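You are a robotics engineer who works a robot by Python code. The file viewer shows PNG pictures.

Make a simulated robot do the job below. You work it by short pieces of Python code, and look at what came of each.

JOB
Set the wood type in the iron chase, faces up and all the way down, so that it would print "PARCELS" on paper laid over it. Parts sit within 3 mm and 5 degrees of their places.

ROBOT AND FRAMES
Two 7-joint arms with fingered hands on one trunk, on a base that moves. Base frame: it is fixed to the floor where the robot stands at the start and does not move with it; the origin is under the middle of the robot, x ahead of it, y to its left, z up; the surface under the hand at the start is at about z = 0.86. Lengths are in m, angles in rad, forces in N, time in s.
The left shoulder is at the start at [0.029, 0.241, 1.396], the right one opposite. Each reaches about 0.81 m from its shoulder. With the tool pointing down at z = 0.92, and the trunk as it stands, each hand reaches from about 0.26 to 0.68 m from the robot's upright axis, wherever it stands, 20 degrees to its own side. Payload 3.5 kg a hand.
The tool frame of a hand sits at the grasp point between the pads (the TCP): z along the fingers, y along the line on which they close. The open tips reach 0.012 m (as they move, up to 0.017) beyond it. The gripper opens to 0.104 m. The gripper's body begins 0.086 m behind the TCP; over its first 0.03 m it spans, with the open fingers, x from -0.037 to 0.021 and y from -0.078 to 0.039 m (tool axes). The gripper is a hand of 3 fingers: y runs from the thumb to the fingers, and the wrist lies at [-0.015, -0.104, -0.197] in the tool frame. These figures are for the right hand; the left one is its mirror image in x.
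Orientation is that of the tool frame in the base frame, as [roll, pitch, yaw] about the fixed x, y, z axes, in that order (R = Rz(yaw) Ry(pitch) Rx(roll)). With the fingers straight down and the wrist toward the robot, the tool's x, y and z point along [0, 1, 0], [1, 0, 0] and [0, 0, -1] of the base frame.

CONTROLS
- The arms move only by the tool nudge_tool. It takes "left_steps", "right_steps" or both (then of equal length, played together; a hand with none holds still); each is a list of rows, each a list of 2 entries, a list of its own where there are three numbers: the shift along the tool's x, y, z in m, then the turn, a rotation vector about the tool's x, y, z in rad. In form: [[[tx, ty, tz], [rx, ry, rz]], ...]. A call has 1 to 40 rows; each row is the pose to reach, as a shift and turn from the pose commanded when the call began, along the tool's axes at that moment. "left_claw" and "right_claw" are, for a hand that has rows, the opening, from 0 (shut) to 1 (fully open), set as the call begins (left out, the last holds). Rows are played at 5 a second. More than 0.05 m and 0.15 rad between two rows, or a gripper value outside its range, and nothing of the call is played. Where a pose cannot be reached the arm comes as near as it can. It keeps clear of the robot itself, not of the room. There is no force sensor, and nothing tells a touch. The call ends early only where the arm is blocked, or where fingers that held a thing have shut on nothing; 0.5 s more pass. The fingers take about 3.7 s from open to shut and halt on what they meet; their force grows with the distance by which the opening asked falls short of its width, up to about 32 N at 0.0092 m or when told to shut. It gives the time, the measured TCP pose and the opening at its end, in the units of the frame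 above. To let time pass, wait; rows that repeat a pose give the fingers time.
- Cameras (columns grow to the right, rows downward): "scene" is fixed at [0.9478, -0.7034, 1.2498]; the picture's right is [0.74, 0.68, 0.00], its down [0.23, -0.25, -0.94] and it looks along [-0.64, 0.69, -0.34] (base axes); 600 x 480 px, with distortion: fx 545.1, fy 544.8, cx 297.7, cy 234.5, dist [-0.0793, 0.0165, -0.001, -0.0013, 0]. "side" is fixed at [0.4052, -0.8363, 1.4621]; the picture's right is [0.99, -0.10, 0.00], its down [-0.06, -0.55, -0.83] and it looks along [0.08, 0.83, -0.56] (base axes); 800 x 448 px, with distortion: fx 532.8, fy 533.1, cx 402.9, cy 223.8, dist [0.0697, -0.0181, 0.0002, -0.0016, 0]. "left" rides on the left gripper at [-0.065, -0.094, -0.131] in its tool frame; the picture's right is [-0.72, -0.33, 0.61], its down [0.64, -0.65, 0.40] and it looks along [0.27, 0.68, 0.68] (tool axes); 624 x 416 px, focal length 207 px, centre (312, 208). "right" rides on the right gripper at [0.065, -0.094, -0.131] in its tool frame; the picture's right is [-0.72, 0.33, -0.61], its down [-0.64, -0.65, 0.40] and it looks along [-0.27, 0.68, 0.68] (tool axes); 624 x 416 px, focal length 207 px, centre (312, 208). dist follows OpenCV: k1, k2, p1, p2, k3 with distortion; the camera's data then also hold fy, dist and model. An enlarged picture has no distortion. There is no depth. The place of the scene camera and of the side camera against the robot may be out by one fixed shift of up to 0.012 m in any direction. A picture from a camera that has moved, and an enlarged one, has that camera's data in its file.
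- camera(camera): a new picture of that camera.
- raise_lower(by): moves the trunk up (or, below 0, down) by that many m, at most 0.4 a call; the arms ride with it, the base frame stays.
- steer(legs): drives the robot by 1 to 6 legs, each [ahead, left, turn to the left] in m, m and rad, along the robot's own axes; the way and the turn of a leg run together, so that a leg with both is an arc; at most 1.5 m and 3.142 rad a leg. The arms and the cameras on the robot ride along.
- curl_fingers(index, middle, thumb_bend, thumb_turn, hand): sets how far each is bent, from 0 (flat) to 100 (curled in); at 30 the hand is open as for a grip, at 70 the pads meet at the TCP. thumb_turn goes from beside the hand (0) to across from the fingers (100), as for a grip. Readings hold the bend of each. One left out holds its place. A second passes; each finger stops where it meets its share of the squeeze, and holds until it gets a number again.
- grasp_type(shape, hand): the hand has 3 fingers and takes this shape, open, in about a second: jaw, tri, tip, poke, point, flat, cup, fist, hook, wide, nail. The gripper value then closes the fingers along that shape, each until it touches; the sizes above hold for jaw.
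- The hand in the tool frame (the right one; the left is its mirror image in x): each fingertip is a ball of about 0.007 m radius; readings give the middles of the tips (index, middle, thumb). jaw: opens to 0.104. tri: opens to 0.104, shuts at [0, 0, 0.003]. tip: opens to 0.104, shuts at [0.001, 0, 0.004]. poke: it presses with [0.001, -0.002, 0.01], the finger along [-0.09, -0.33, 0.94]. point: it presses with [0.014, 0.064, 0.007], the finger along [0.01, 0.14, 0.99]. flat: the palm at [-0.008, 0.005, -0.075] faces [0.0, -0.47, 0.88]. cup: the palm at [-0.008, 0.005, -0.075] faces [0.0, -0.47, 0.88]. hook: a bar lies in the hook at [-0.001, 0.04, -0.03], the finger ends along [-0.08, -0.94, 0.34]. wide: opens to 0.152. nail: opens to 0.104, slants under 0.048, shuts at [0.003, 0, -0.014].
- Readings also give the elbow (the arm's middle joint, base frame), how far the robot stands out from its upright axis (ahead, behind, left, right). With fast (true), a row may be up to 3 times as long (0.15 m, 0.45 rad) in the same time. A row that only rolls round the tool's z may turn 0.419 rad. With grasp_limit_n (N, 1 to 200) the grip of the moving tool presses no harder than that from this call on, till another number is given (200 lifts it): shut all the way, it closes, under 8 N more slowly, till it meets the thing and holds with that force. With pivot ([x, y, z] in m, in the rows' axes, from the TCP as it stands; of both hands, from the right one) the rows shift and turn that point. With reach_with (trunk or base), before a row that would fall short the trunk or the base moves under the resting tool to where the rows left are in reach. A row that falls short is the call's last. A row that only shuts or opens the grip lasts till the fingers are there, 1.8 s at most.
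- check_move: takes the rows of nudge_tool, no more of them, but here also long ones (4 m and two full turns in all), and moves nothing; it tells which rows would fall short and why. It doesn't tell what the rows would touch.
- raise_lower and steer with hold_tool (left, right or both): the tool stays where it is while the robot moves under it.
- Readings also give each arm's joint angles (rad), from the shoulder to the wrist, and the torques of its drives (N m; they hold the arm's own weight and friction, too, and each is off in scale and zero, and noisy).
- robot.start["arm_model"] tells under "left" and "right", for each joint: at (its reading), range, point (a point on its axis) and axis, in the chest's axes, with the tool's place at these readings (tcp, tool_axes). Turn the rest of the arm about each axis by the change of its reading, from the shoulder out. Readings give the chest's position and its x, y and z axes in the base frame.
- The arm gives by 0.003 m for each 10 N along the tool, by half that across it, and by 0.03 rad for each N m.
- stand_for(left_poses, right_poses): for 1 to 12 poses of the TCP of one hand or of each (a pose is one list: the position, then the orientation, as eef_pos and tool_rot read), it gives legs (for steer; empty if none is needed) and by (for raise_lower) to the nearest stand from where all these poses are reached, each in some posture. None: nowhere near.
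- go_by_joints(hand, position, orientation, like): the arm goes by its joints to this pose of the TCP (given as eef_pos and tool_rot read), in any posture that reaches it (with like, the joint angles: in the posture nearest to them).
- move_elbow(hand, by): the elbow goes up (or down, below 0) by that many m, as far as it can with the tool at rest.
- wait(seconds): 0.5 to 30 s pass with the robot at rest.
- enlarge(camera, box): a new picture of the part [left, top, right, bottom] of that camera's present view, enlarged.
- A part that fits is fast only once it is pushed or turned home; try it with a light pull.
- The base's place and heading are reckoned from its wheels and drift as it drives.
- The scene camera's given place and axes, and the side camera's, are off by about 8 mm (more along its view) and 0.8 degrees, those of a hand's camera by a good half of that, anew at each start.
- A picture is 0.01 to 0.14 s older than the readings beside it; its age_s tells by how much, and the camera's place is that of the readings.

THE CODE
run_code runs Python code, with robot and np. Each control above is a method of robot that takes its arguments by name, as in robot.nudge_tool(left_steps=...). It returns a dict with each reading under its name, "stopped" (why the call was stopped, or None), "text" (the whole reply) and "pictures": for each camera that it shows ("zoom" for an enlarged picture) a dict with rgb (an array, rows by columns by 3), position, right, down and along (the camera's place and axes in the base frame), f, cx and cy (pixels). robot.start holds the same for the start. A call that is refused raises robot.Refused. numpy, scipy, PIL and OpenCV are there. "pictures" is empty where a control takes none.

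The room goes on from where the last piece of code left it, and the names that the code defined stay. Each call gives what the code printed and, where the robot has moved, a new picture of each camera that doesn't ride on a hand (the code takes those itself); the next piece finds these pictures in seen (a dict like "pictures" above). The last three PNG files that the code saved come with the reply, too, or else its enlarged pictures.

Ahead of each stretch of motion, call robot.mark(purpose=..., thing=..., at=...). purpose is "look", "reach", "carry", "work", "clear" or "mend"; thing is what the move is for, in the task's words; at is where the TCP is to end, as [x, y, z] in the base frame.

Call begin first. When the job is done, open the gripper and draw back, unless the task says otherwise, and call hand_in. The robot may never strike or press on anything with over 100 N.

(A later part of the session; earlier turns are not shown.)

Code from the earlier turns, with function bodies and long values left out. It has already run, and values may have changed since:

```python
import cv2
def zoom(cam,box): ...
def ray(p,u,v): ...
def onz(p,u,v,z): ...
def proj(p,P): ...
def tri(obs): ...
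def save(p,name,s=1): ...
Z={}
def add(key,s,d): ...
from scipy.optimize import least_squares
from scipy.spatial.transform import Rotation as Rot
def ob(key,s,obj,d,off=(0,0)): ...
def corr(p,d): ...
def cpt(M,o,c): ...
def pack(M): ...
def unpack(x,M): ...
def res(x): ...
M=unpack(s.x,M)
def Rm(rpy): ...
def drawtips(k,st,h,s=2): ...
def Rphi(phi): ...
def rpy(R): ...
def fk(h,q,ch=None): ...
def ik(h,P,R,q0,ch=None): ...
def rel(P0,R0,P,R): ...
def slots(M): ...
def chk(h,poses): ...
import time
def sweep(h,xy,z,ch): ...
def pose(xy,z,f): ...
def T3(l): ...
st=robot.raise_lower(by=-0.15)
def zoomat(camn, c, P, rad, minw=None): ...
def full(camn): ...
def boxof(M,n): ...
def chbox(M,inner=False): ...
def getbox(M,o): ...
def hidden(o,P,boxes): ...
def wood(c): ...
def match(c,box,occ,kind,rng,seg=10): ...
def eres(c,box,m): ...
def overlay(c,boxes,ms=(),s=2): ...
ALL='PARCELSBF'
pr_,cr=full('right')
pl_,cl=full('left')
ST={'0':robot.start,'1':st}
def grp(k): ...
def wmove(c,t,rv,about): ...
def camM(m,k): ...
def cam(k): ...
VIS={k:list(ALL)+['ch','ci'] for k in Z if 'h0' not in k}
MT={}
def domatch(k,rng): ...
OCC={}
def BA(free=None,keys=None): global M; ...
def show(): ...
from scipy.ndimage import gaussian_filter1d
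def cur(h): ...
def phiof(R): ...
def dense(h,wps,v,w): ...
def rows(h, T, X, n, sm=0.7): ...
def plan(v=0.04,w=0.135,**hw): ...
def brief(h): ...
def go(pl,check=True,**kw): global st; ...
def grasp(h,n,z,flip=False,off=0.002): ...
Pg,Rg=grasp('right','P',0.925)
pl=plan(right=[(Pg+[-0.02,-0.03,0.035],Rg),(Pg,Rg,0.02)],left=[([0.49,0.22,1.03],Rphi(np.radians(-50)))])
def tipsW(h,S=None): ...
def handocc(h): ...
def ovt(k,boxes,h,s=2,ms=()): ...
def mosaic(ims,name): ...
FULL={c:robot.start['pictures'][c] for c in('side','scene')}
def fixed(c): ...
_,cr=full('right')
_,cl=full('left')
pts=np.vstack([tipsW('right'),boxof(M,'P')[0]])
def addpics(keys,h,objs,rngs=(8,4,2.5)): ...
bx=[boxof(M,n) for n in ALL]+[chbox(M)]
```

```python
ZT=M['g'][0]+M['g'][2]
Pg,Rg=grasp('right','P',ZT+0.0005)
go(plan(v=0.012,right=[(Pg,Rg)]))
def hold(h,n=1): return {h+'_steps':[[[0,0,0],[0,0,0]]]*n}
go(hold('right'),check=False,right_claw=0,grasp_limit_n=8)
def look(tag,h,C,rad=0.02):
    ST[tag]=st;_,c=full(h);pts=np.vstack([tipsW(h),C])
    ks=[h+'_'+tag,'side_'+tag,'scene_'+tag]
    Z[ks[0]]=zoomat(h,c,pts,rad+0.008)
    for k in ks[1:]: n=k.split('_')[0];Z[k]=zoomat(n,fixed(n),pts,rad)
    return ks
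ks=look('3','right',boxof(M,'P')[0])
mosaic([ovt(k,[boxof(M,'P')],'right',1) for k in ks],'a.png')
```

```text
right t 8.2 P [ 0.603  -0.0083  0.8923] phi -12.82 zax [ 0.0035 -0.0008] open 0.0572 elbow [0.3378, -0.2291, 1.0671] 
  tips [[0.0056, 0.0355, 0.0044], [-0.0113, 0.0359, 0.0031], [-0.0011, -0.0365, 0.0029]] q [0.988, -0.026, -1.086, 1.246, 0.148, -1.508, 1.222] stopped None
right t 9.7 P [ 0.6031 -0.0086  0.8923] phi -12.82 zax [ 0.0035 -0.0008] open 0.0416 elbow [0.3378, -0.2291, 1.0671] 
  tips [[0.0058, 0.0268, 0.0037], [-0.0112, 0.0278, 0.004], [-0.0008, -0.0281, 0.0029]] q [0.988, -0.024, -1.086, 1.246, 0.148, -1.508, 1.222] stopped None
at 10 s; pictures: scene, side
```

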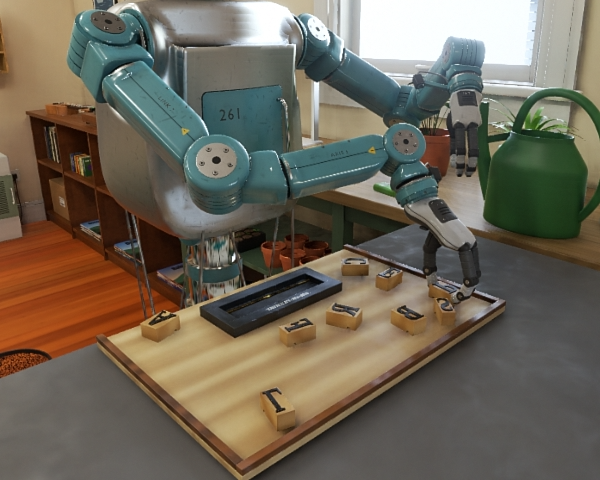

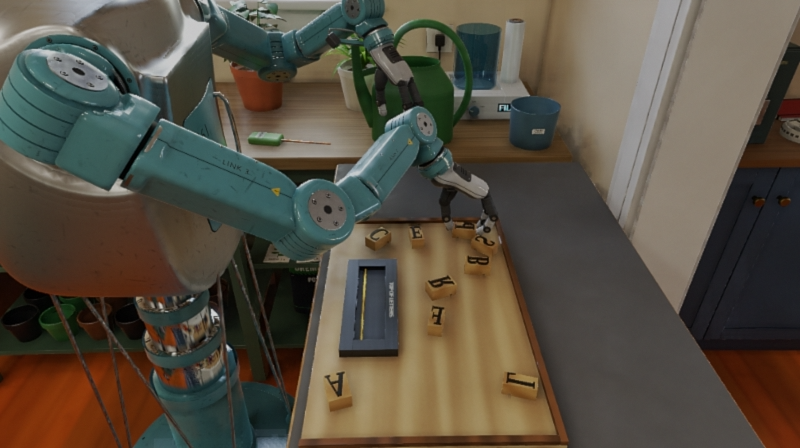

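```python
def track(ks,box,h,others,rngs=(8,4,2.5),prior=(.002,.03)):
    C0,R0,hs=box;x=np.zeros(6)
    def B(x): return C0+x[:3],cv2.Rodrigues(x[3:])[0]@R0,hs
    cs={k:cam(k) for k in ks}
    for rng in rngs:
        ms={k:match(cs[k],B(x),others,'b',rng) for k in ks}
        def f(x):
            r=[x/np.array([prior[0]]*3+[prior[1]]*3)]
            for k in ks:
                if len(ms[k]): e=eres(cs[k],B(x),ms[k])/(rng/4);r.append(np.sign(e)*np.sqrt(np.log1p(e*e)))
            return np.concatenate(r)
        x=least_squares(f,x,x_scale=0.001).x
    print('track',{k:(len(ms[k]),round(float(np.median(np.abs(eres(cs[k],B(x),ms[k])))),2)) for k in ks if len(ms[k])},'shift',x[:3]*1000,'deg',np.degrees(x[3:]).round(2))
    return B(x),ms
def crop(k,im,C,s,rad):
    c=cam(k);uv=proj(c,C)[0]*s;r=rad*c['f']/((C-c['position'])@c['along'])*s
    x0,x1=int(max(0,uv[0]-r)),int(min(im.shape[1],uv[0]+r));y0,y1=int(max(0,uv[1]-r*.8)),int(min(im.shape[0],uv[1]+r*.8))
    im=im[y0:y1,x0:x1];f=540/im.shape[1];return cv2.resize(im,None,fx=f,fy=f,interpolation=cv2.INTER_AREA if f<1 else cv2.INTER_CUBIC)
def view(ks,boxes,ms=None,C=None,rad=0.045,name='v.png'):
    C=boxes[0][0] if C is None else C
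    mosaic([crop(k,overlay(cam(k),boxes,[ms[k]] if ms and k in ms else (),1.5),C,1.5,rad) for k in ks],name)
addpics([ks[0]],'right',list('SB'))
B,ms=track(ks,boxof(M,'P'),'right',[boxof(M,'S')])
view(ks,[B],ms)
```

```text
p_right3 [0. 0. 0. 0. 0. 0.] {}
track {'right_3': (63, 0.37), 'side_3': (36, 0.41), 'scene_3': (38, 0.35)} shift [0.4754 0.1757 0.3663] deg [ 0.81 -0.3   0.26]
at 10 s; pictures: v.png
```

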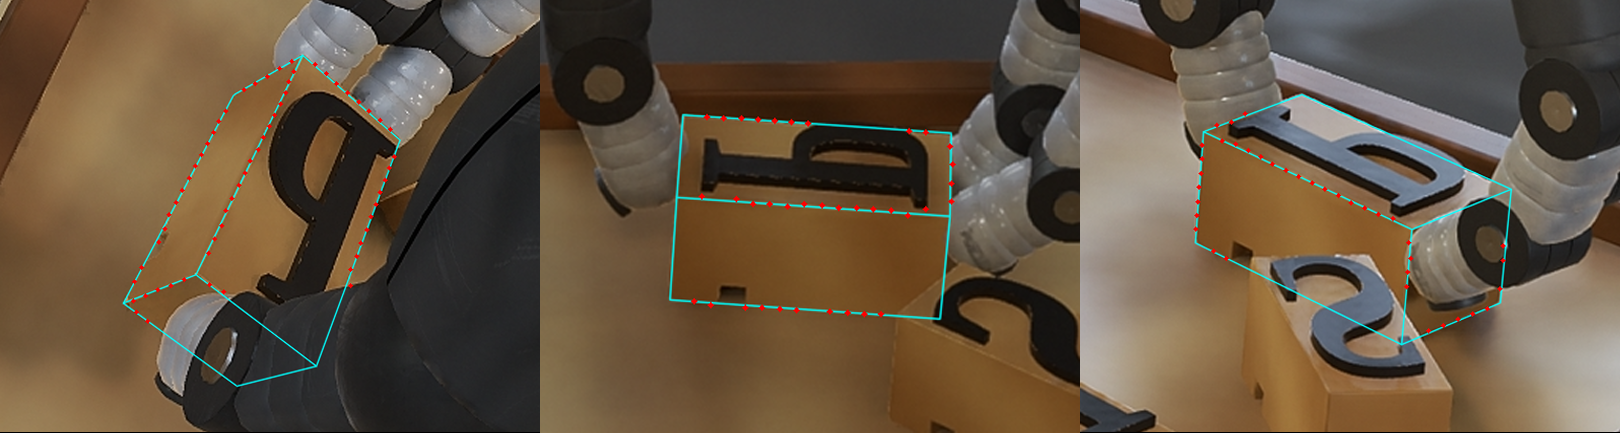

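```python
def CH():
    x,y,th,ix,iy,w,h=M['ch'];return np.array([x,y,M['g'][0]+h]),cv2.Rodrigues(np.array([0,0,th]))[0]
def inch(B,pr=True):
    o,R=CH();p=R.T@(B[0]-o);rv=np.degrees(Rot.from_matrix(R.T@B[1]).as_rotvec())
    if pr: print('in chase: a %.2f  b %.2f (%.2f..%.2f; walls +-%.2f)  bottom %.2f mm  rot'%(p[0]*1e3,p[1]*1e3,(p[1]-B[2][1])*1e3,(p[1]+B[2][1])*1e3,M['ch'][4]*500,(p[2]-B[2][2])*1e3),rv.round(2))
    return p
def tcp_for(h,B,a,b,zb):
    o,Rc=CH();C=o+Rc@[a,b,zb+B[2][2]];P,R=cur(h);D=Rc@B[1].T
    return C+D@(P-B[0]),D@R
def attach(h,B): P,R=cur(h);return R.T@(B[0]-P),R.T@B[1],B[2]
def held(h,G): P,R=cur(h);return P+R@G[0],R@G[1],G[2]
G=attach('right',B);print(G)
bP=-M['ch'][4]/2+M['P'][3]/2
Pt,Rt=tcp_for('right',B,0,bP+0.0015,0.004);P0,R0=cur('right')
robot.mark(purpose='carry',thing='wood type P',at=list(map(float,tcp_for('right',B,0,bP+0.0004,-0.008)[0])))
go(plan(right=[(P0+[0,0,0.045],R0,0.02),(Pt+[0.01,0.015,0.028],Rt),(Pt,Rt,0.015)]))
LOOSE=list('ARCELSBF');PLACED={}
def measure(tag,h,rngs=(10,5,2.5),show_=True):
    global B,G
    Bp=held(h,G);ks=look(tag,h,Bp[0])
    k=ks[0];VIS[k]=['ch','ci']+LOOSE
    oth=list(PLACED.values())
    global handocc
    ho=handocc;handocc=lambda hh: ho(hh)+[Bp]+oth
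    try: addpics([k],h,['ch','ci']+LOOSE)
    finally: handocc=ho
    B,ms=track(ks,Bp,h,oth+walls(),rngs);G=attach(h,B);inch(B)
    view(ks,[B,chbox(M),chbox(M,True)+(1,)],ms,rad=0.05)
    return ks
def walls():
    C,R,hs=chbox(M);x,y,th,ix,iy,w,h=M['ch'];s=np.array([0.0005,0.0005,0.002])
    return [(C+R@[sg*(ix+w)/2,0,0],R,np.array([w/2,iy/2+w,h/2])-s) for sg in(-1,1)]+[(C+R@[0,sg*(iy+w)/2,0],R,np.array([ix/2,w/2,h/2])-s) for sg in(-1,1)]
ks=measure('4','right')
```

```text
(array([-0.0017,  0.0006,  0.0099]), array([[ 0.0056,  0.9999, -0.015 ],
       [ 1.    , -0.0056,  0.0016],
       [ 0.0016, -0.015 , -0.9999]]), array([0.0223, 0.012 , 0.0104]))
right t 13.2 P [ 0.411  -0.2665  0.9108] phi -4.46 zax [-0.0059 -0.0166] open 0.0397 elbow [0.1711, -0.5139, 1.0992] 
  tips [[0.0058, 0.0268, 0.0037], [-0.0121, 0.0261, 0.0029], [0.0002, -0.0298, 0.0029]] q [0.452, 1.065, -0.845, 2.449, 0.337, -1.463, 1.215] stopped None
p_right4 [-0.0013  0.0002 -0.002   0.0004 -0.002   0.0008] {'right_4': (25, 0.15)}
track {'right_4': (64, 0.4), 'side_4': (62, 0.25), 'scene_4': (52, 0.37)} shift [-1.1428 -0.3358 -0.0525] deg [-1.45 -0.57 -1.15]
in chase: a 1.56  b -74.64 (-86.66..-62.62; walls +-86.47)  bottom 3.60 mm  rot [-1.52 -0.32 -0.85]
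at 13 s; pictures: scene, side, v.png
```

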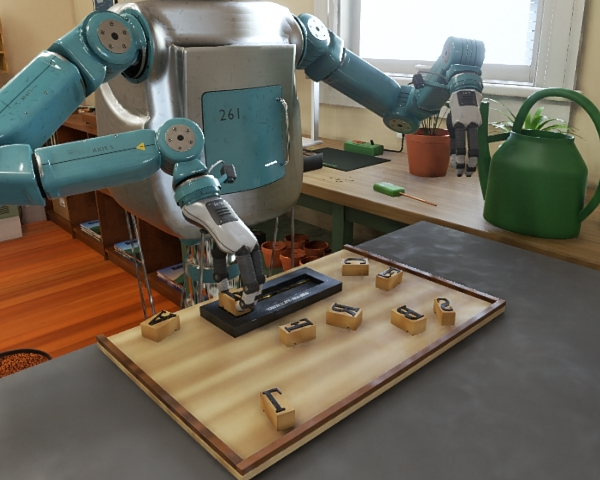

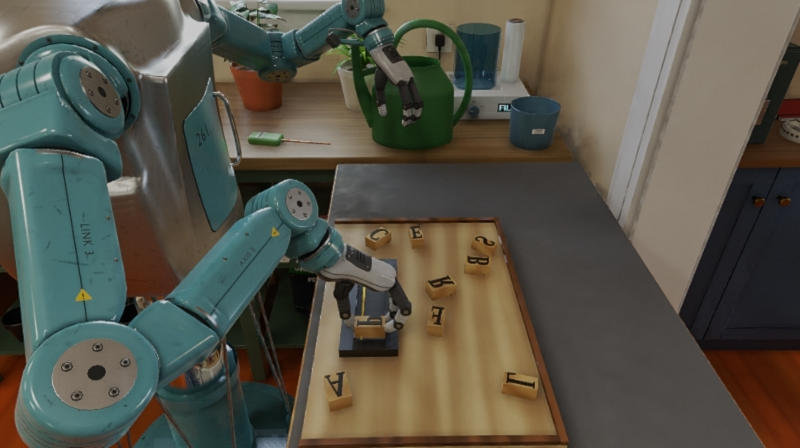

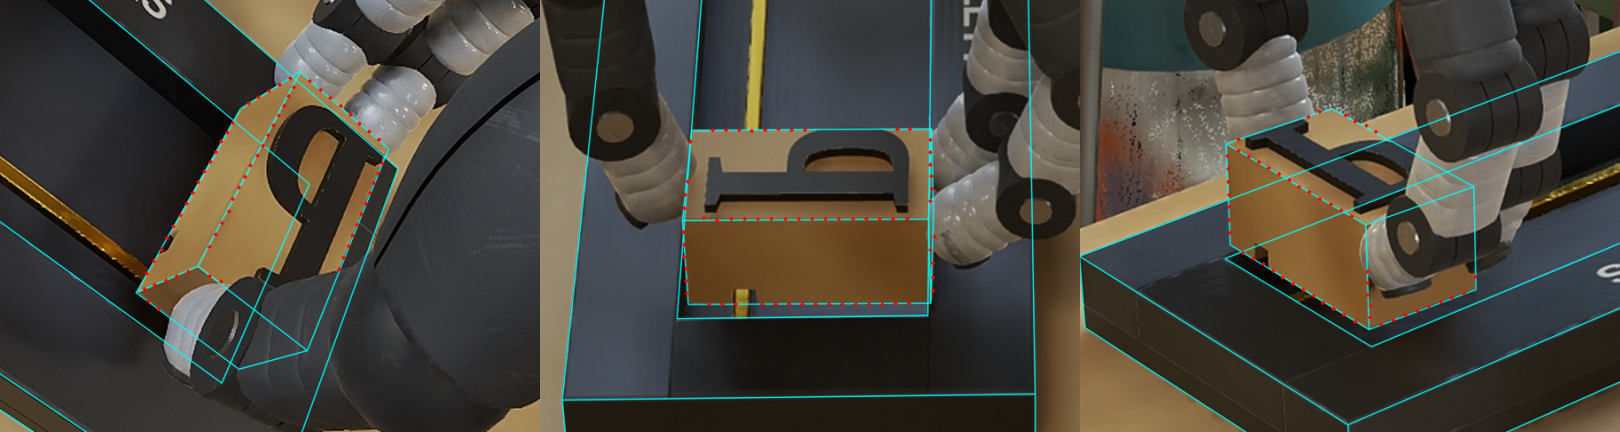

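```python
print(Pt)
for kk in (ks[1:],ks[:1],ks[1:2],ks[2:]):
    B2,_=track(kk,B,'right',walls(),(4,2.5,2));inch(B2)
# rib and nick, in chase coordinates
o,Rc=CH()
for k,s,u,v in [('right_1ch',2,82,209),('right_1ch',2,94,203),('right_1ch',2,692,642),('right_1ch',2,700,633)]:
    print([ (Rc.T@(onz(cam(k),u/s,v/s,o[2]+dz)-o)*1e3).round(1) for dz in(-0.008,)])
print(Rc.T@(T3([('side_a',2,(0,0),111,608),('right_ch',2,(0,0),334,241),('right_1ch',2,(0,0),88,206)])[0]-o), Rc.T@(T3([('side_a',2,(0,0),324,619),('right_ch',2,(0,0),477,157)])[0]-o))
```

```text
[ 0.4084 -0.265   0.9112]
track {'side_4': (65, 0.24), 'scene_4': (51, 0.27)} shift [ 0.1031 -0.1167  0.0611] deg [-0.31 -0.31 -0.46]
in chase: a 1.67  b -74.75 (-86.77..-62.73; walls +-86.47)  bottom 3.66 mm  rot [-1.8  -0.64 -1.31]
track {'right_4': (63, 0.28)} shift [ 0.5668 -0.41   -0.8783] deg [ 0.43 -1.04  0.43]
in chase: a 2.15  b -75.01 (-87.03..-62.99; walls +-86.47)  bottom 2.72 mm  rot [-1.   -1.32 -0.43]
track {'side_4': (61, 0.17)} shift [-0.1563  0.0538 -0.0915] deg [-0.65  0.93  0.68]
in chase: a 1.40  b -74.60 (-86.62..-62.58; walls +-86.47)  bottom 3.50 mm  rot [-2.24  0.55 -0.15]
track {'scene_4': (51, 0.25)} shift [ 0.5746 -0.5201  0.4283] deg [ 0.08 -0.37 -0.53]
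in chase: a 2.17  b -75.12 (-87.14..-63.10; walls +-86.47)  bottom 4.02 mm  rot [-1.41 -0.67 -1.38]
[array([-12.7,  86.5,  -8. ])]
[array([-10.4,  86.7,  -8. ])]
[array([-13.1, -85.7,  -8. ])]
[array([-10.4, -85.7,  -8. ])]
[-0.012   0.0857 -0.0061] [ 0.0228  0.0861 -0.0092]
at 13 s; pictures: none, as the robot has not moved
```

```python
Pt,Rt=tcp_for('right',B,0,bP+0.0015,0.001)
go(plan(v=0.006,right=[(Pt,Rt)]));print(Pt)
ks=measure('5','right')
```

```text
right t 14.2 P [ 0.4084 -0.2642  0.908 ] phi -3.59 zax [-0.0056  0.0154] open 0.0397 elbow [0.1658, -0.5185, 1.1023] 
  tips [[0.0058, 0.0268, 0.0037], [-0.0106, 0.0279, 0.0042], [-0.0001, -0.0279, 0.003]] q [0.429, 1.086, -0.838, 2.447, 0.344, -1.405, 1.222] stopped None
[ 0.4096 -0.2649  0.9083]
p_right5 [-0.0002 -0.0002 -0.0009 -0.0014 -0.0018  0.002 ] {'right_5': (24, 0.17)}
track {'right_5': (65, 0.38), 'side_5': (51, 0.13), 'scene_5': (54, 0.28)} shift [ 1.1678 -0.3525 -0.1898] deg [1.66 0.46 1.91]
in chase: a -0.01  b -72.50 (-84.52..-60.48; walls +-86.47)  bottom 0.54 mm  rot [1.93 0.4  1.92]
at 14 s; pictures: scene, side, v.png
```

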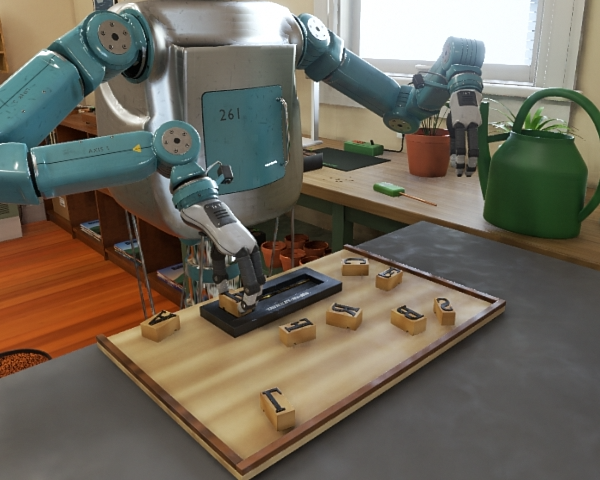

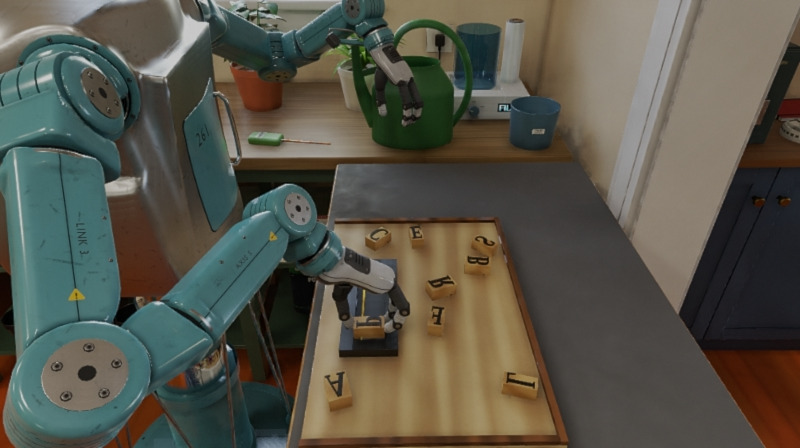

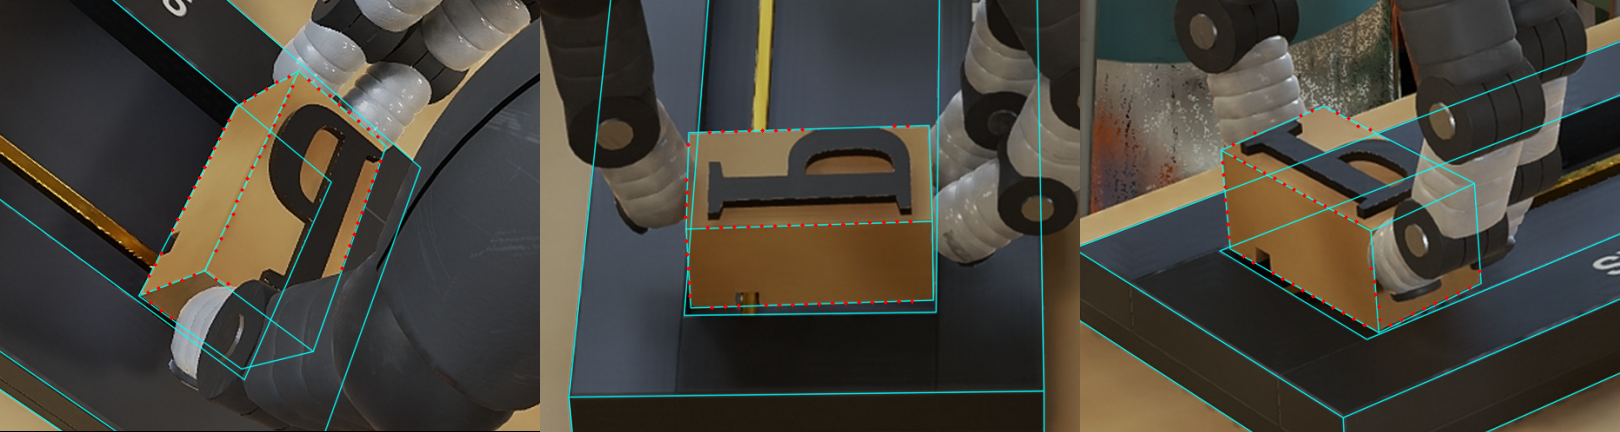

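```python
def toolcam(k):
    h=k.split('_')[0];S=ST[grp(k)[len(h):]];P=np.array(S[h+'_eef_pos']);R=Rm(S[h+'_tool_rot']);c=corr(Z[k],M['cam_'+h])
    c['position']=R.T@(c['position']-P)
    for a in('right','down','along'):c[a]=R.T@c[a]
    return c
ims=[]
for k in ['right_3','right_4','right_5']:
    c=toolcam(k);print(c['position'],c['along'],c['f'],c['cx'],c['cy'],Z[k]['age_s'])
    f=1100;cx,cy=280,230
    A=np.array([[f/c['f'],0,cx-c['cx']*f/c['f']],[0,f/c['f'],cy-c['cy']*f/c['f']]])
    im=cv2.warpAffine(c['rgb'],A,(540,560),flags=cv2.INTER_CUBIC)
    ims.append(im)
g=[cv2.cvtColor(i,cv2.COLOR_RGB2GRAY) for i in ims]
for im in ims: im[::50]=255;im[:,::50]=255
mosaic(ims,'a.png')
```

```text
[ 0.064  -0.0929 -0.1332] [-0.2746  0.6842  0.6757] 704.9 356.3 27.3 0.101
[ 0.0625 -0.0923 -0.1347] [-0.2717  0.685   0.676 ] 720.7 362.5 18.0 0.086
[ 0.0634 -0.0924 -0.1334] [-0.2739  0.6842  0.6759] 737.2 360.1 19.0 0.103
at 14 s; pictures: a.png
```

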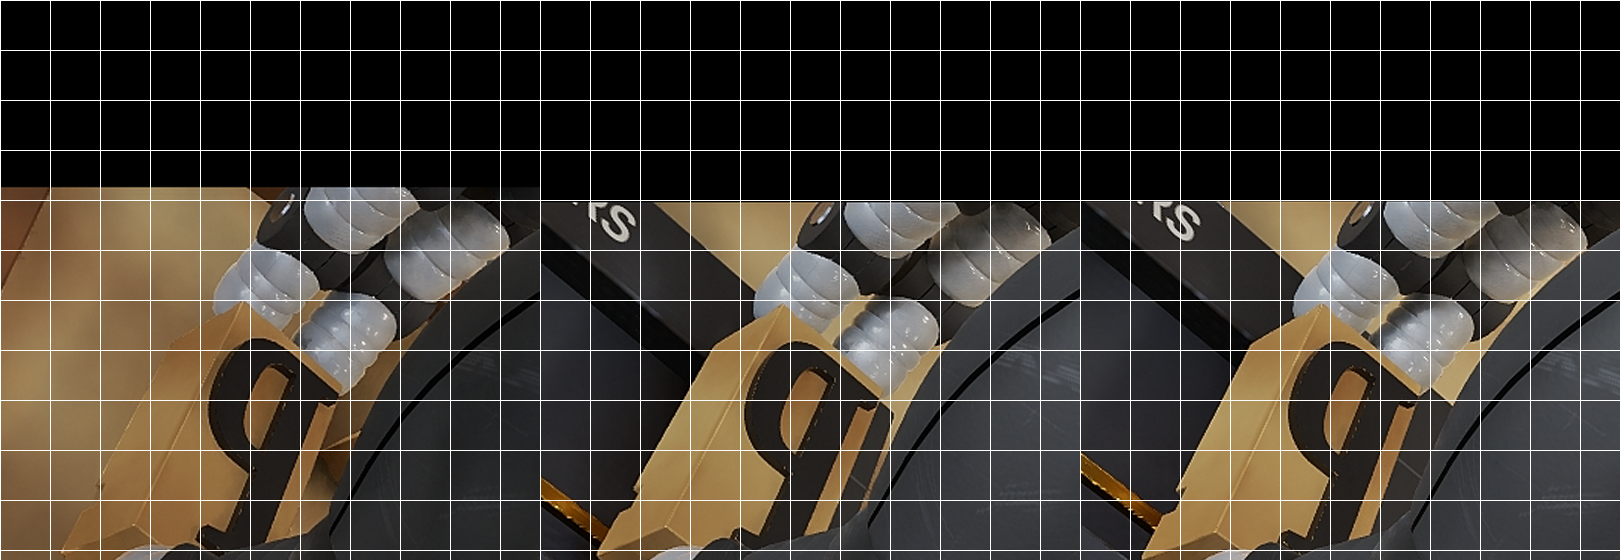

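```python
for i in range(3):
    r=robot.camera(camera='right');print({k:r[k] for k in r if k.startswith('right') or k=='time'},r['pictures']['right']['position']);time.sleep(0.3)
print(r.keys())
ks=measure('6','right')
```

```text
{} [ 0.3193 -0.1944  1.0417]
{} [ 0.3193 -0.1944  1.0417]
{} [ 0.3193 -0.1944  1.0417]
dict_keys(['stopped', 'text', 'taken', 'pictures'])
p_right6 [-0.0001 -0.0001 -0.0008 -0.0016 -0.001   0.0022] {'right_6': (25, 0.18)}
track {'right_6': (64, 0.44), 'side_6': (51, 0.11), 'scene_6': (54, 0.28)} shift [-0.0037  0.0321 -0.0301] deg [-0.    0.02  0.02]
in chase: a -0.02  b -72.47 (-84.49..-60.45; walls +-86.47)  bottom 0.51 mm  rot [1.93 0.42 1.93]
at 14 s; pictures: v.png
```

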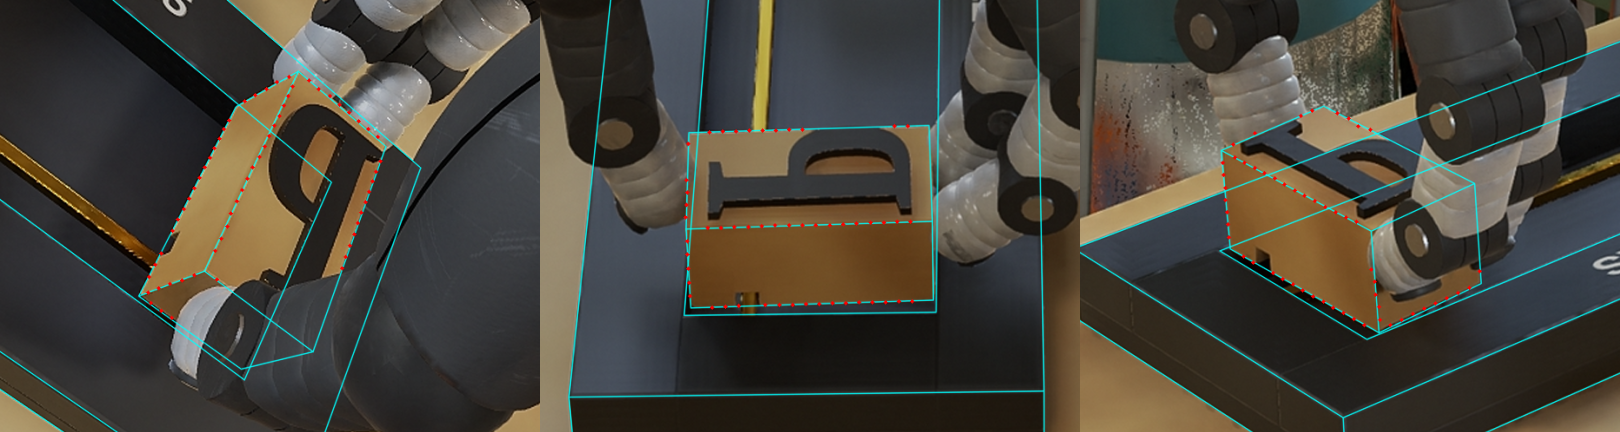

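```python
MOUNT={}
for h in('left','right'):
    L=[]
    for S,p in((ST['0'],robot.start['pictures'][h]),(ST['1'],pl_ if h=='left' else pr_)):
        R=Rm(S[h+'_tool_rot']);L.append(np.column_stack([R.T@(p['position']-S[h+'_eef_pos']),R.T@np.stack([p['right'],p['down'],p['along']],1)]))
    print(h,L[0][:,0],L[1][:,0]);MOUNT[h]=(L[0][:,0],Rot.from_matrix(L[0][:,1:]).as_matrix())
def settle(hs=('left','right')):
    time.sleep(0.4)
    for h in hs:
        p=robot.camera(camera=h)['pictures'][h];Rc=Rot.from_matrix(np.stack([p['right'],p['down'],p['along']],1)).as_matrix()
        R=Rc@MOUNT[h][1].T;P=p['position']-R@MOUNT[h][0]
        st[h+'_eef_pos']=list(P);st[h+'_tool_rot']=rpy(R)
def go(pl,check=True,sett=True,**kw):
    global st
    if check:
        t=robot.check_move(**pl)['text']
        if 'short' in t: print(t);raise RuntimeError('not in reach')
    st=dict(robot.nudge_tool(**pl,**kw));hs=[k.split('_')[0] for k in pl]
    if sett: settle(hs)
    for h in hs: brief(h)
    if st['stopped']: raise RuntimeError(st['stopped'])
st=dict(st);settle();brief('right')
P0,R0=cur('right')
P1,R1=tcp_for('right',B,0,bP+0.0016,0.0003);P2,R2=tcp_for('right',B,0,bP+0.0014,-0.0045)
go(plan(v=0.003,w=0.04,right=[(P1,R1),(P2,R2)]));print(P2)
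ks=measure('7','right')
```

```text
left [-0.0633 -0.0949 -0.1325] [-0.0641 -0.0949 -0.1304]
right [ 0.0653 -0.0952 -0.1307] [ 0.0652 -0.0942 -0.1304]
right t 14.2 P [ 0.4086 -0.264   0.9091] phi -3.92 zax [-0.0091  0.0157] open 0.0397 elbow [0.1658, -0.5185, 1.1023] 
  tips [[0.0058, 0.0268, 0.0037], [-0.0106, 0.0279, 0.0042], [-0.0001, -0.0279, 0.003]] q [0.429, 1.086, -0.838, 2.447, 0.344, -1.405, 1.222] stopped None
right t 15.5 P [ 0.4096 -0.2635  0.9039] phi -5.66 zax [-0.0057 -0.0136] open 0.0402 elbow [0.1673, -0.5102, 1.0924] 
  tips [[0.0061, 0.0264, 0.0044], [-0.0109, 0.0275, 0.0034], [-0.0003, -0.0295, 0.0025]] q [0.431, 1.045, -0.857, 2.436, 0.295, -1.466, 1.232] stopped None
[ 0.4086 -0.2641  0.904 ]
p_right7 [-0.0004 -0.0005 -0.0004 -0.0012 -0.0024 -0.    ] {'right_7': (25, 0.2)}
track {'right_7': (63, 0.25), 'side_7': (50, 0.18), 'scene_7': (29, 0.06)} shift [-1.0035 -0.1837 -0.3807] deg [ 0.06 -0.2  -1.  ]
in chase: a 0.09  b -72.26 (-84.28..-60.24; walls +-86.47)  bottom -3.86 mm  rot [ 0.35  0.1  -1.13]
at 16 s; pictures: scene, side, v.png
```

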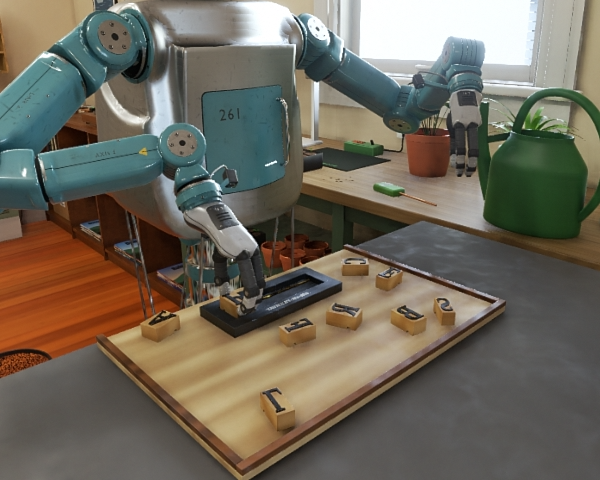

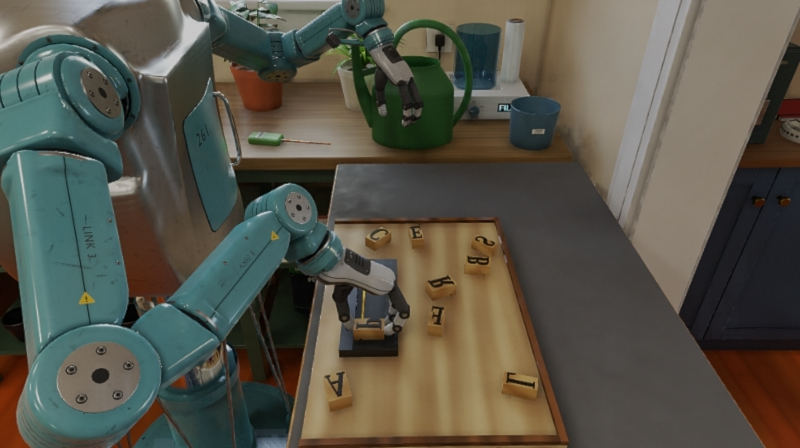

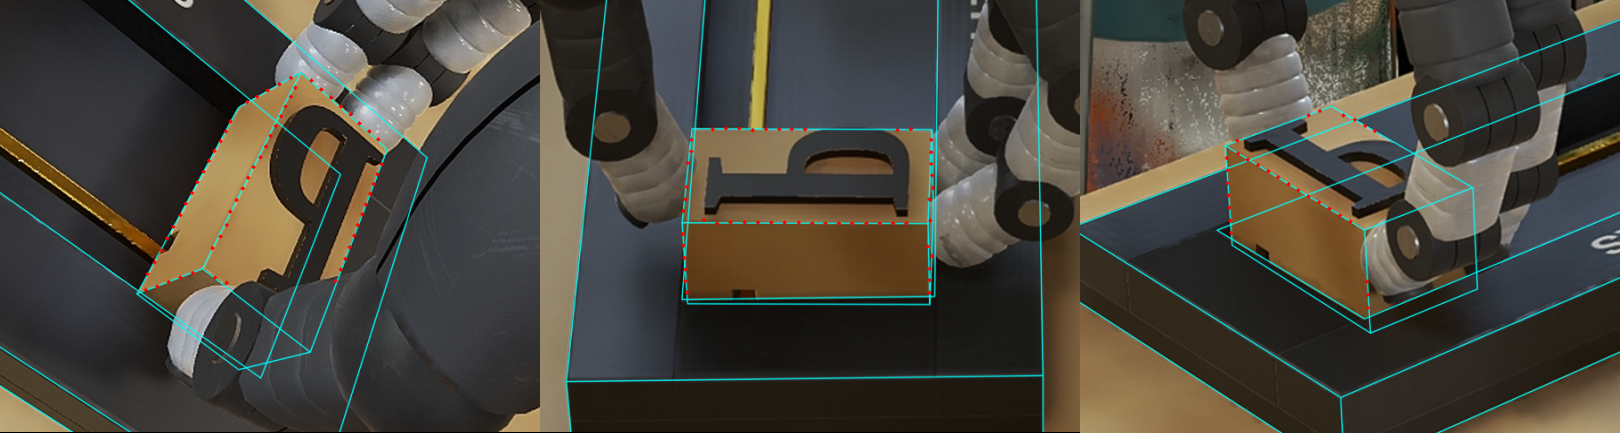

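```python
for h,sx in(('left',-1),('right',1)): MOUNT[h]=(np.array([0.065*sx,-0.094,-0.131]),MOUNT[h][1])
CMD={h:(np.array(st[h+'_eef_pos']),Rm(st[h+'_tool_rot'])) for h in('left','right')}
def cur(h): return CMD[h]
def blend(A,B_,g): return A[0]+g*(B_[0]-A[0]),Rot.from_rotvec(g*Rot.from_matrix(B_[1]@A[1].T).as_rotvec()).as_matrix()@A[1]
def meas(h):
    p=robot.camera(camera=h)['pictures'][h];Rc=Rot.from_matrix(np.stack([p['right'],p['down'],p['along']],1)).as_matrix()
    R=Rc@MOUNT[h][1].T
    return blend((np.array(st[h+'_eef_pos']),Rm(st[h+'_tool_rot'])),(p['position']-R@MOUNT[h][0],R),0.35)
def go(pl,check=True,**kw):
    global st
    if check:
        t=robot.check_move(**pl)['text']
        if 'short' in t: print(t);raise RuntimeError('not in reach')
    st=dict(robot.nudge_tool(**pl,**kw))
    for k in pl:
        h=k.split('_')[0];P,R=CMD[h];t,r=pl[k][-1];pr=(P+R@t,R@Rot.from_rotvec(r).as_matrix());m=meas(h)
        e=m[0]-pr[0];CMD[h]=blend(pr,m,1 if (np.linalg.norm(e)>0.004 or st['stopped']) else 0.4)
        print(h,'t',st['time'],'P',m[0],'phi %.1f'%np.degrees(phiof(m[1])),'err mm',(e*1e3).round(1),'deg',np.degrees(Rot.from_matrix(m[1]@pr[1].T).as_rotvec()).round(1),'open',st[h+'_opening'],'elbow',st[h+'_elbow'],st['stopped'] or '')
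    if st['stopped']: raise RuntimeError(st['stopped'])
P1,R1=tcp_for('right',B,0,bP+0.0005,-0.005);P2,R2=tcp_for('right',B,0,bP+0.0004,-0.008)
go(plan(v=0.003,w=0.04,right=[(P1,R1),(P2,R2)]));print(st['right_fingertips'],st['right_joint torques'])
ks=measure('8','right')
```

```text
right t 16.5 P [ 0.409  -0.2658  0.8992] phi -4.5 err mm [-0.3 -0.6 -0.6] deg [-0.5 -0.1  0. ] open 0.0402 elbow [0.1662, -0.5147, 1.0926] 
[[0.0061, 0.0264, 0.0044], [-0.0109, 0.0275, 0.0034], [-0.0003, -0.0295, 0.0025]] [5.23, 5.81, 3.36, 2.46, -0.37, 0.05, 0.07]
p_right8 [-0.0001 -0.0008 -0.0001 -0.0021 -0.0032 -0.0001] {'right_8': (21, 0.06)}
track {'right_8': (63, 0.27), 'side_8': (46, 0.12), 'scene_8': (25, 0.08)} shift [-0.0598  0.0736  1.1291] deg [ 0.13  0.22 -0.06]
in chase: a -0.17  b -74.24 (-86.26..-62.22; walls +-86.47)  bottom -7.11 mm  rot [-0.07  0.18 -0.05]
at 16 s; pictures: scene, side, v.png
```

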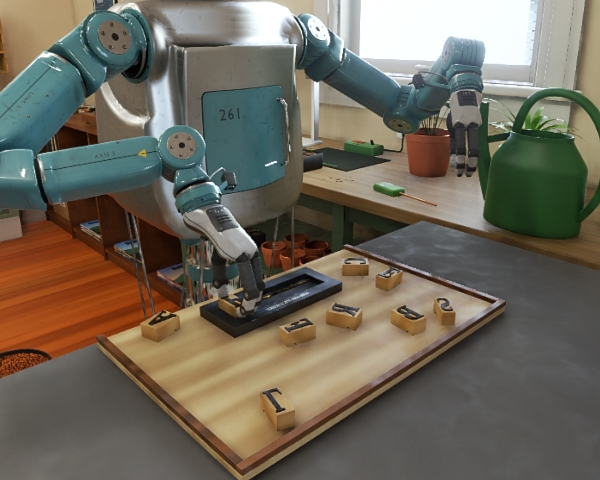

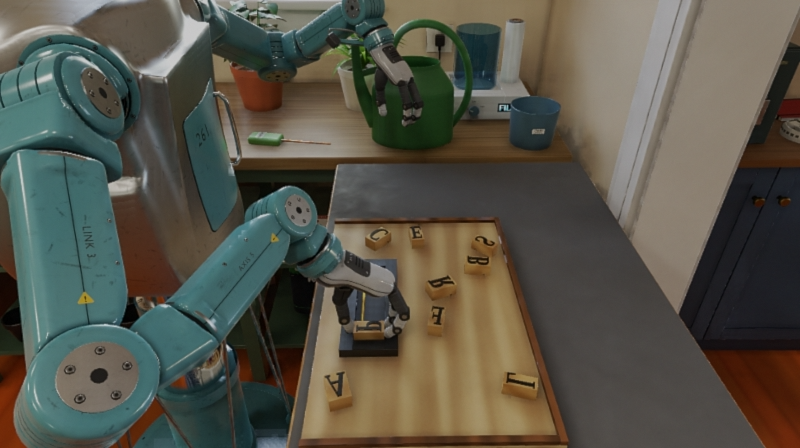

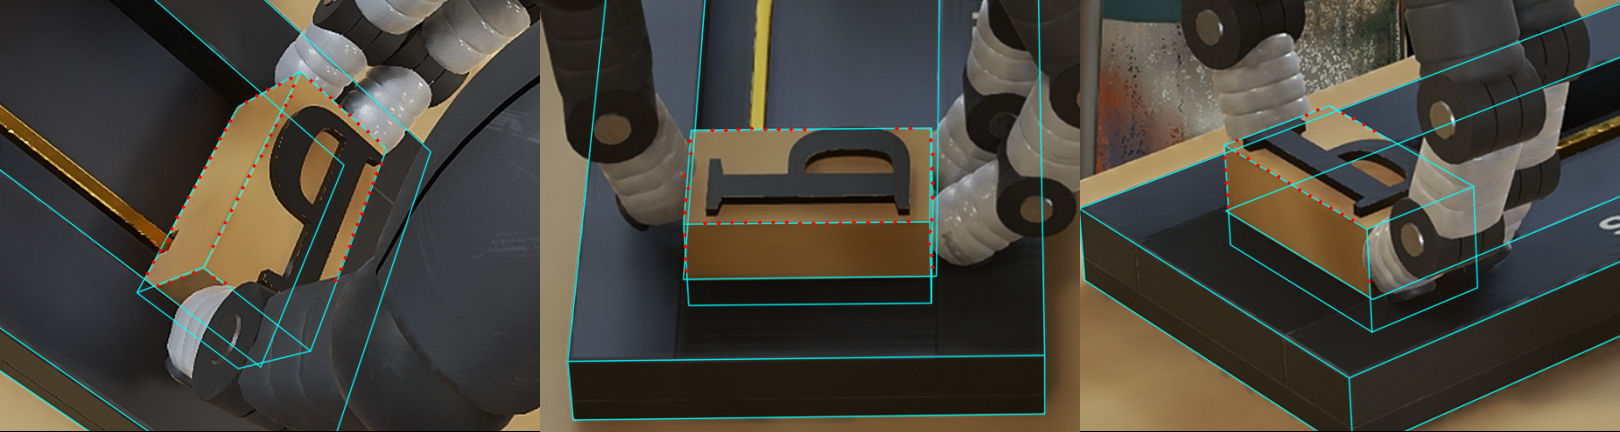

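```python
P0,R0=cur('right')
robot.mark(purpose='clear',thing='wood type P',at=list(map(float,P0+[0,0,0.035])))
go(hold('right'),check=False,right_claw=0.56)
def seated(tag,n,Bp,h=None,rngs=(10,5,2.5)):
    ks=['side_'+tag,'scene_'+tag]
    for k in ks: c=k.split('_')[0];Z[k]=zoomat(c,fixed(c),Bp[0],0.05)
    oth=[v for k,v in PLACED.items() if k!=n]
    Bn,ms=track(ks,Bp,h,oth+walls(),rngs,prior=(.002,.015));inch(Bn);PLACED[n]=Bn;return ks,ms
Bs=(B[0]-[0,0,0.0025],B[1],B[2])
ks,ms=seated('9','P',Bs)
Pg,Rg=grasp('right','A',ZT+0.0005)
P0,R0=cur('right')
pl=plan(right=[(P0+[0,0,0.035],R0,0.02),(Pg+[0,0,0.04],Rg),(Pg+[0,0,0.02],Rg,0.015)])
print(robot.check_move(**pl)['text'])
view(ks,[PLACED['P']],ms)
```

```text
right t 18.0 P [ 0.4087 -0.2661  0.8988] phi -4.5 err mm [-0.5 -0.7 -0.8] deg [-0.3 -0.  -0. ] open 0.0594 elbow [0.1662, -0.5147, 1.0926] 
track {'side_9': (47, 0.09), 'scene_9': (32, 0.1)} shift [-0.4851  0.2633  0.2121] deg [ 0.04 -0.01  0.18]
in chase: a -0.68  b -74.02 (-86.04..-62.00; walls +-86.47)  bottom -9.39 mm  rot [-0.03  0.18  0.13]
right hand would fall short: row 5, 6 (row 5: joint 4 at its end (1 is at the shoulder); short by 0.01 m and 0.122 rad; another posture of the arm reaches the last pose; with reach_with the robot looks for a place from which the rows are in reach)
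right fingertips at the last pose, as now bent (base frame): [[0.377, -0.4, 0.909], [0.36, -0.4, 0.909], [0.356, -0.327, 0.91]]
at 18 s; pictures: scene, side, v.png
```

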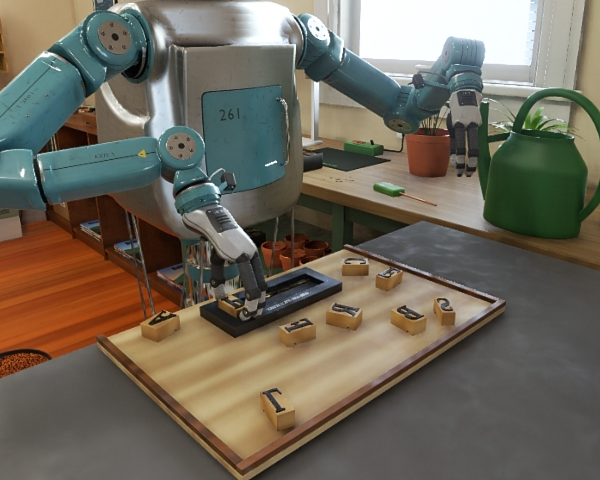

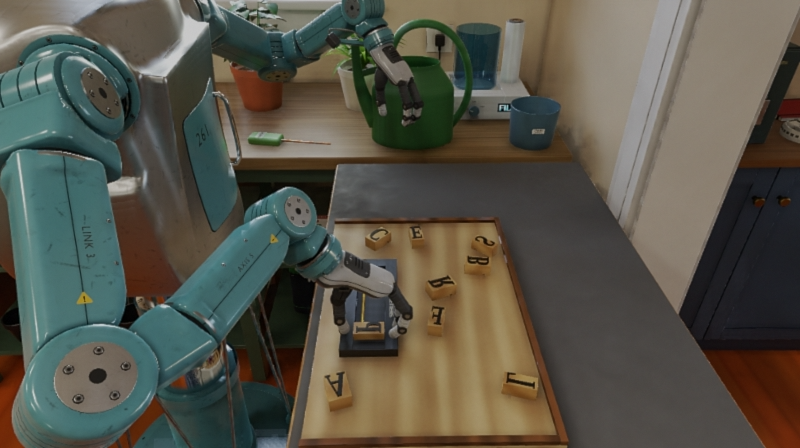

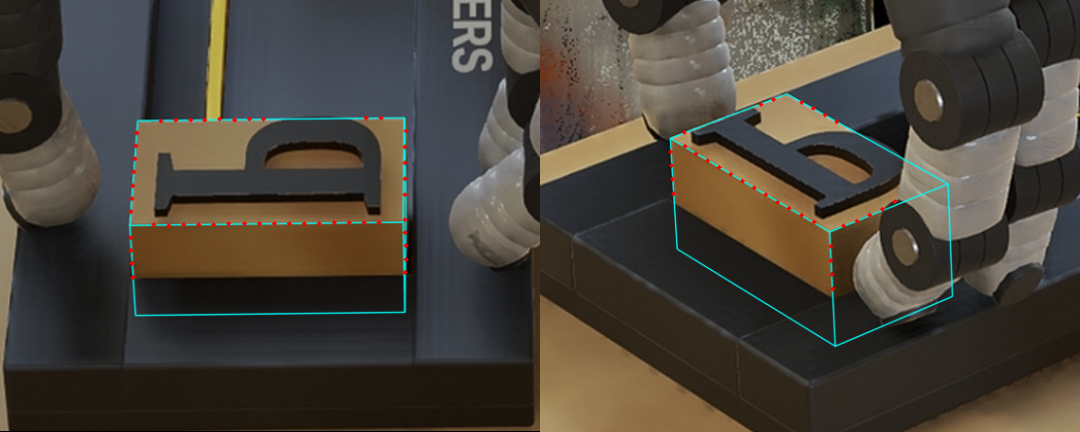

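```python
P0,R0=cur('right')
pl=plan(right=[(P0+[0.002,0,0.024],R0,0.015),([0.405,-0.315,0.926],Rphi(np.radians(-35))),(Pg+[0,0,0.028],Rg)])
t=robot.check_move(**pl)['text'];print(t)
if 'short' not in t:
    robot.mark(purpose='reach',thing='wood type A',at=list(map(float,Pg)))
    go(pl)
    def precheck(tag,h,n):
        ks=look(tag,h,boxof(M,n)[0]);addpics([ks[0]],h,LOOSE+['ch','ci'])
        c=cam(ks[0]);c0=corr(Z[ks[0]],M['cam_'+h]);d=M['p_'+grp(ks[0])];P=cur(h)[0]
        print('hand offset by camera, mm',((d[:3]+np.cross(d[3:],P-c0['position']))*1e3).round(1))
        mosaic([crop(k,ovt(k,[boxof(M,n)],h,1.5),boxof(M,n)[0]+[0,0,0.018],1.5,0.06) for k in ks],'v.png')
    precheck('10','right','A')
```

```text
every row is in reach
right fingertips at the last pose, as now bent (base frame): [[0.377, -0.4, 0.917], [0.36, -0.4, 0.917], [0.356, -0.327, 0.918]]
right t 21.2 P [ 0.363  -0.3625  0.9209] phi -79.0 err mm [-1.4  0.  -0.1] deg [ 0.  -0.3 -0.4] open 0.0585 elbow [0.2304, -0.5188, 1.168] 
p_right10 [ 0.0002  0.0009 -0.0008  0.0011 -0.0014  0.006 ] {'right_10': (59, 0.22)}
hand offset by camera, mm [ 1.   0.8 -1. ]
at 21 s; pictures: scene, side, v.png
```

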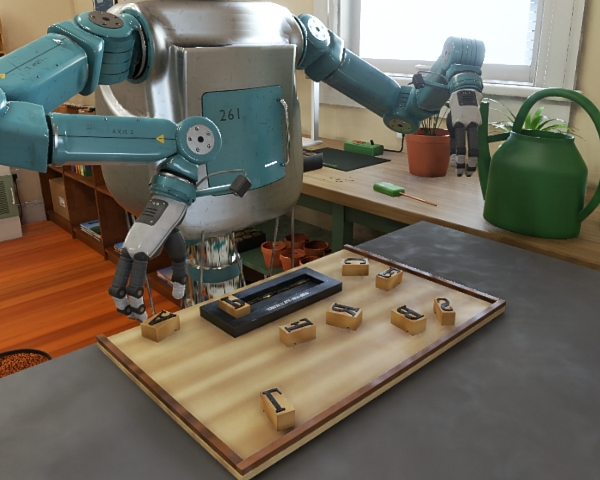

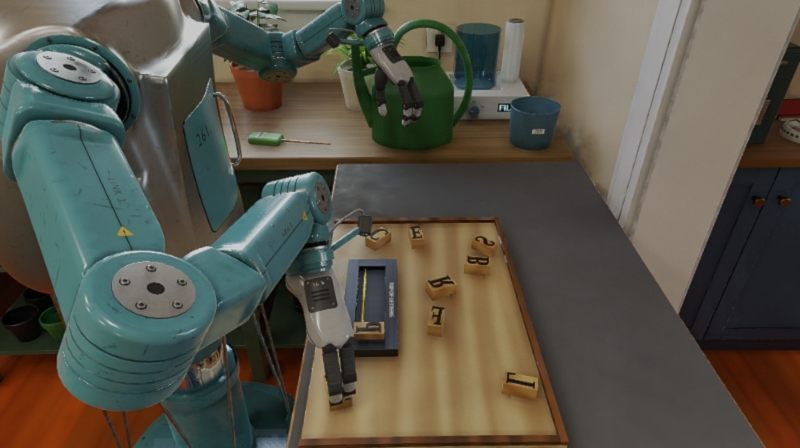

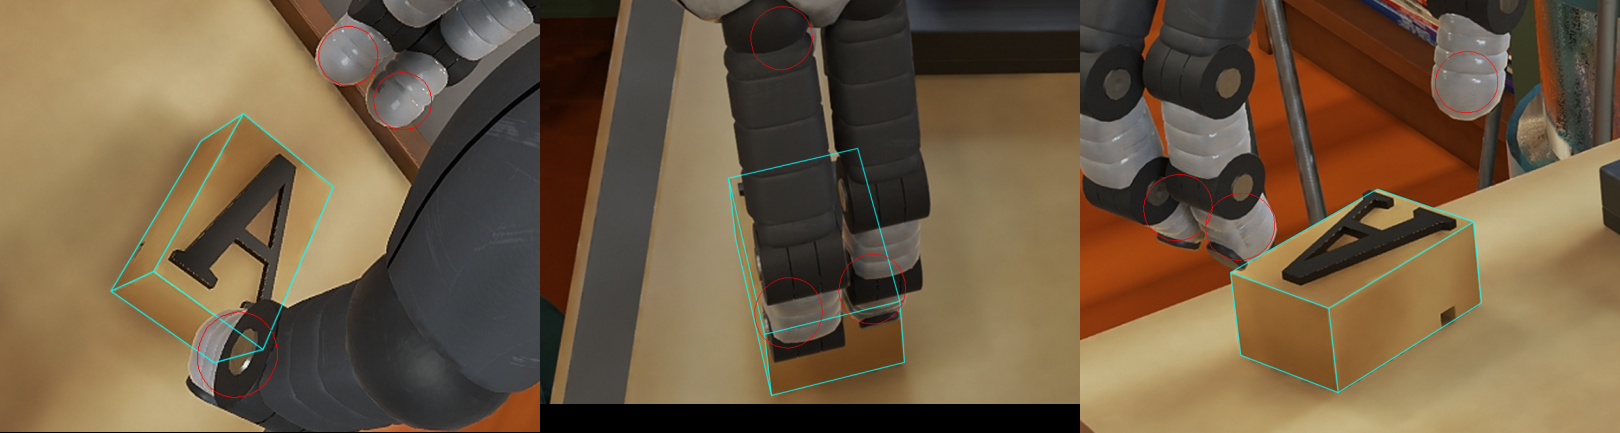

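```python
Pg,Rg=grasp('right','A',ZT+0.001)
go(plan(v=0.012,right=[(Pg-[0.0005,0.0005,0],Rg)]))
go(hold('right'),check=False,right_claw=0.37,grasp_limit_n=16);print(st['right_fingertips'])
def gripped(tag,h,n):
    global B,G
    LOOSE.remove(n);Bp=boxof(M,n);ks=look(tag,h,Bp[0])
    B,ms=track(ks,Bp,h,[boxof(M,x) for x in LOOSE]);G=attach(h,B);print(G[0]);view(ks,[B],ms)
gripped('11','right','A')
```

```text
right t 22.6 P [ 0.3632 -0.3628  0.8925] phi -78.3 err mm [-0.6  0.2 -1. ] deg [ 0.  -0.1  0.2] open 0.0585 elbow [0.2282, -0.5183, 1.158] 
right t 23.9 P [ 0.3633 -0.3628  0.8927] phi -78.4 err mm [-0.3  0.1 -0.4] deg [ 0.  -0.2  0.1] open 0.0404 elbow [0.2294, -0.5195, 1.1593] 
[[0.0055, 0.0275, 0.0036], [-0.0106, 0.027, 0.0033], [0.0005, -0.0279, 0.0035]]
track {'right_11': (33, 0.36), 'side_11': (61, 0.31), 'scene_11': (73, 0.29)} shift [ 0.193  -0.8726  0.4222] deg [ 0.21 -0.49 -0.71]
[-0.0011  0.0007  0.0105]
at 24 s; pictures: scene, side, v.png
```

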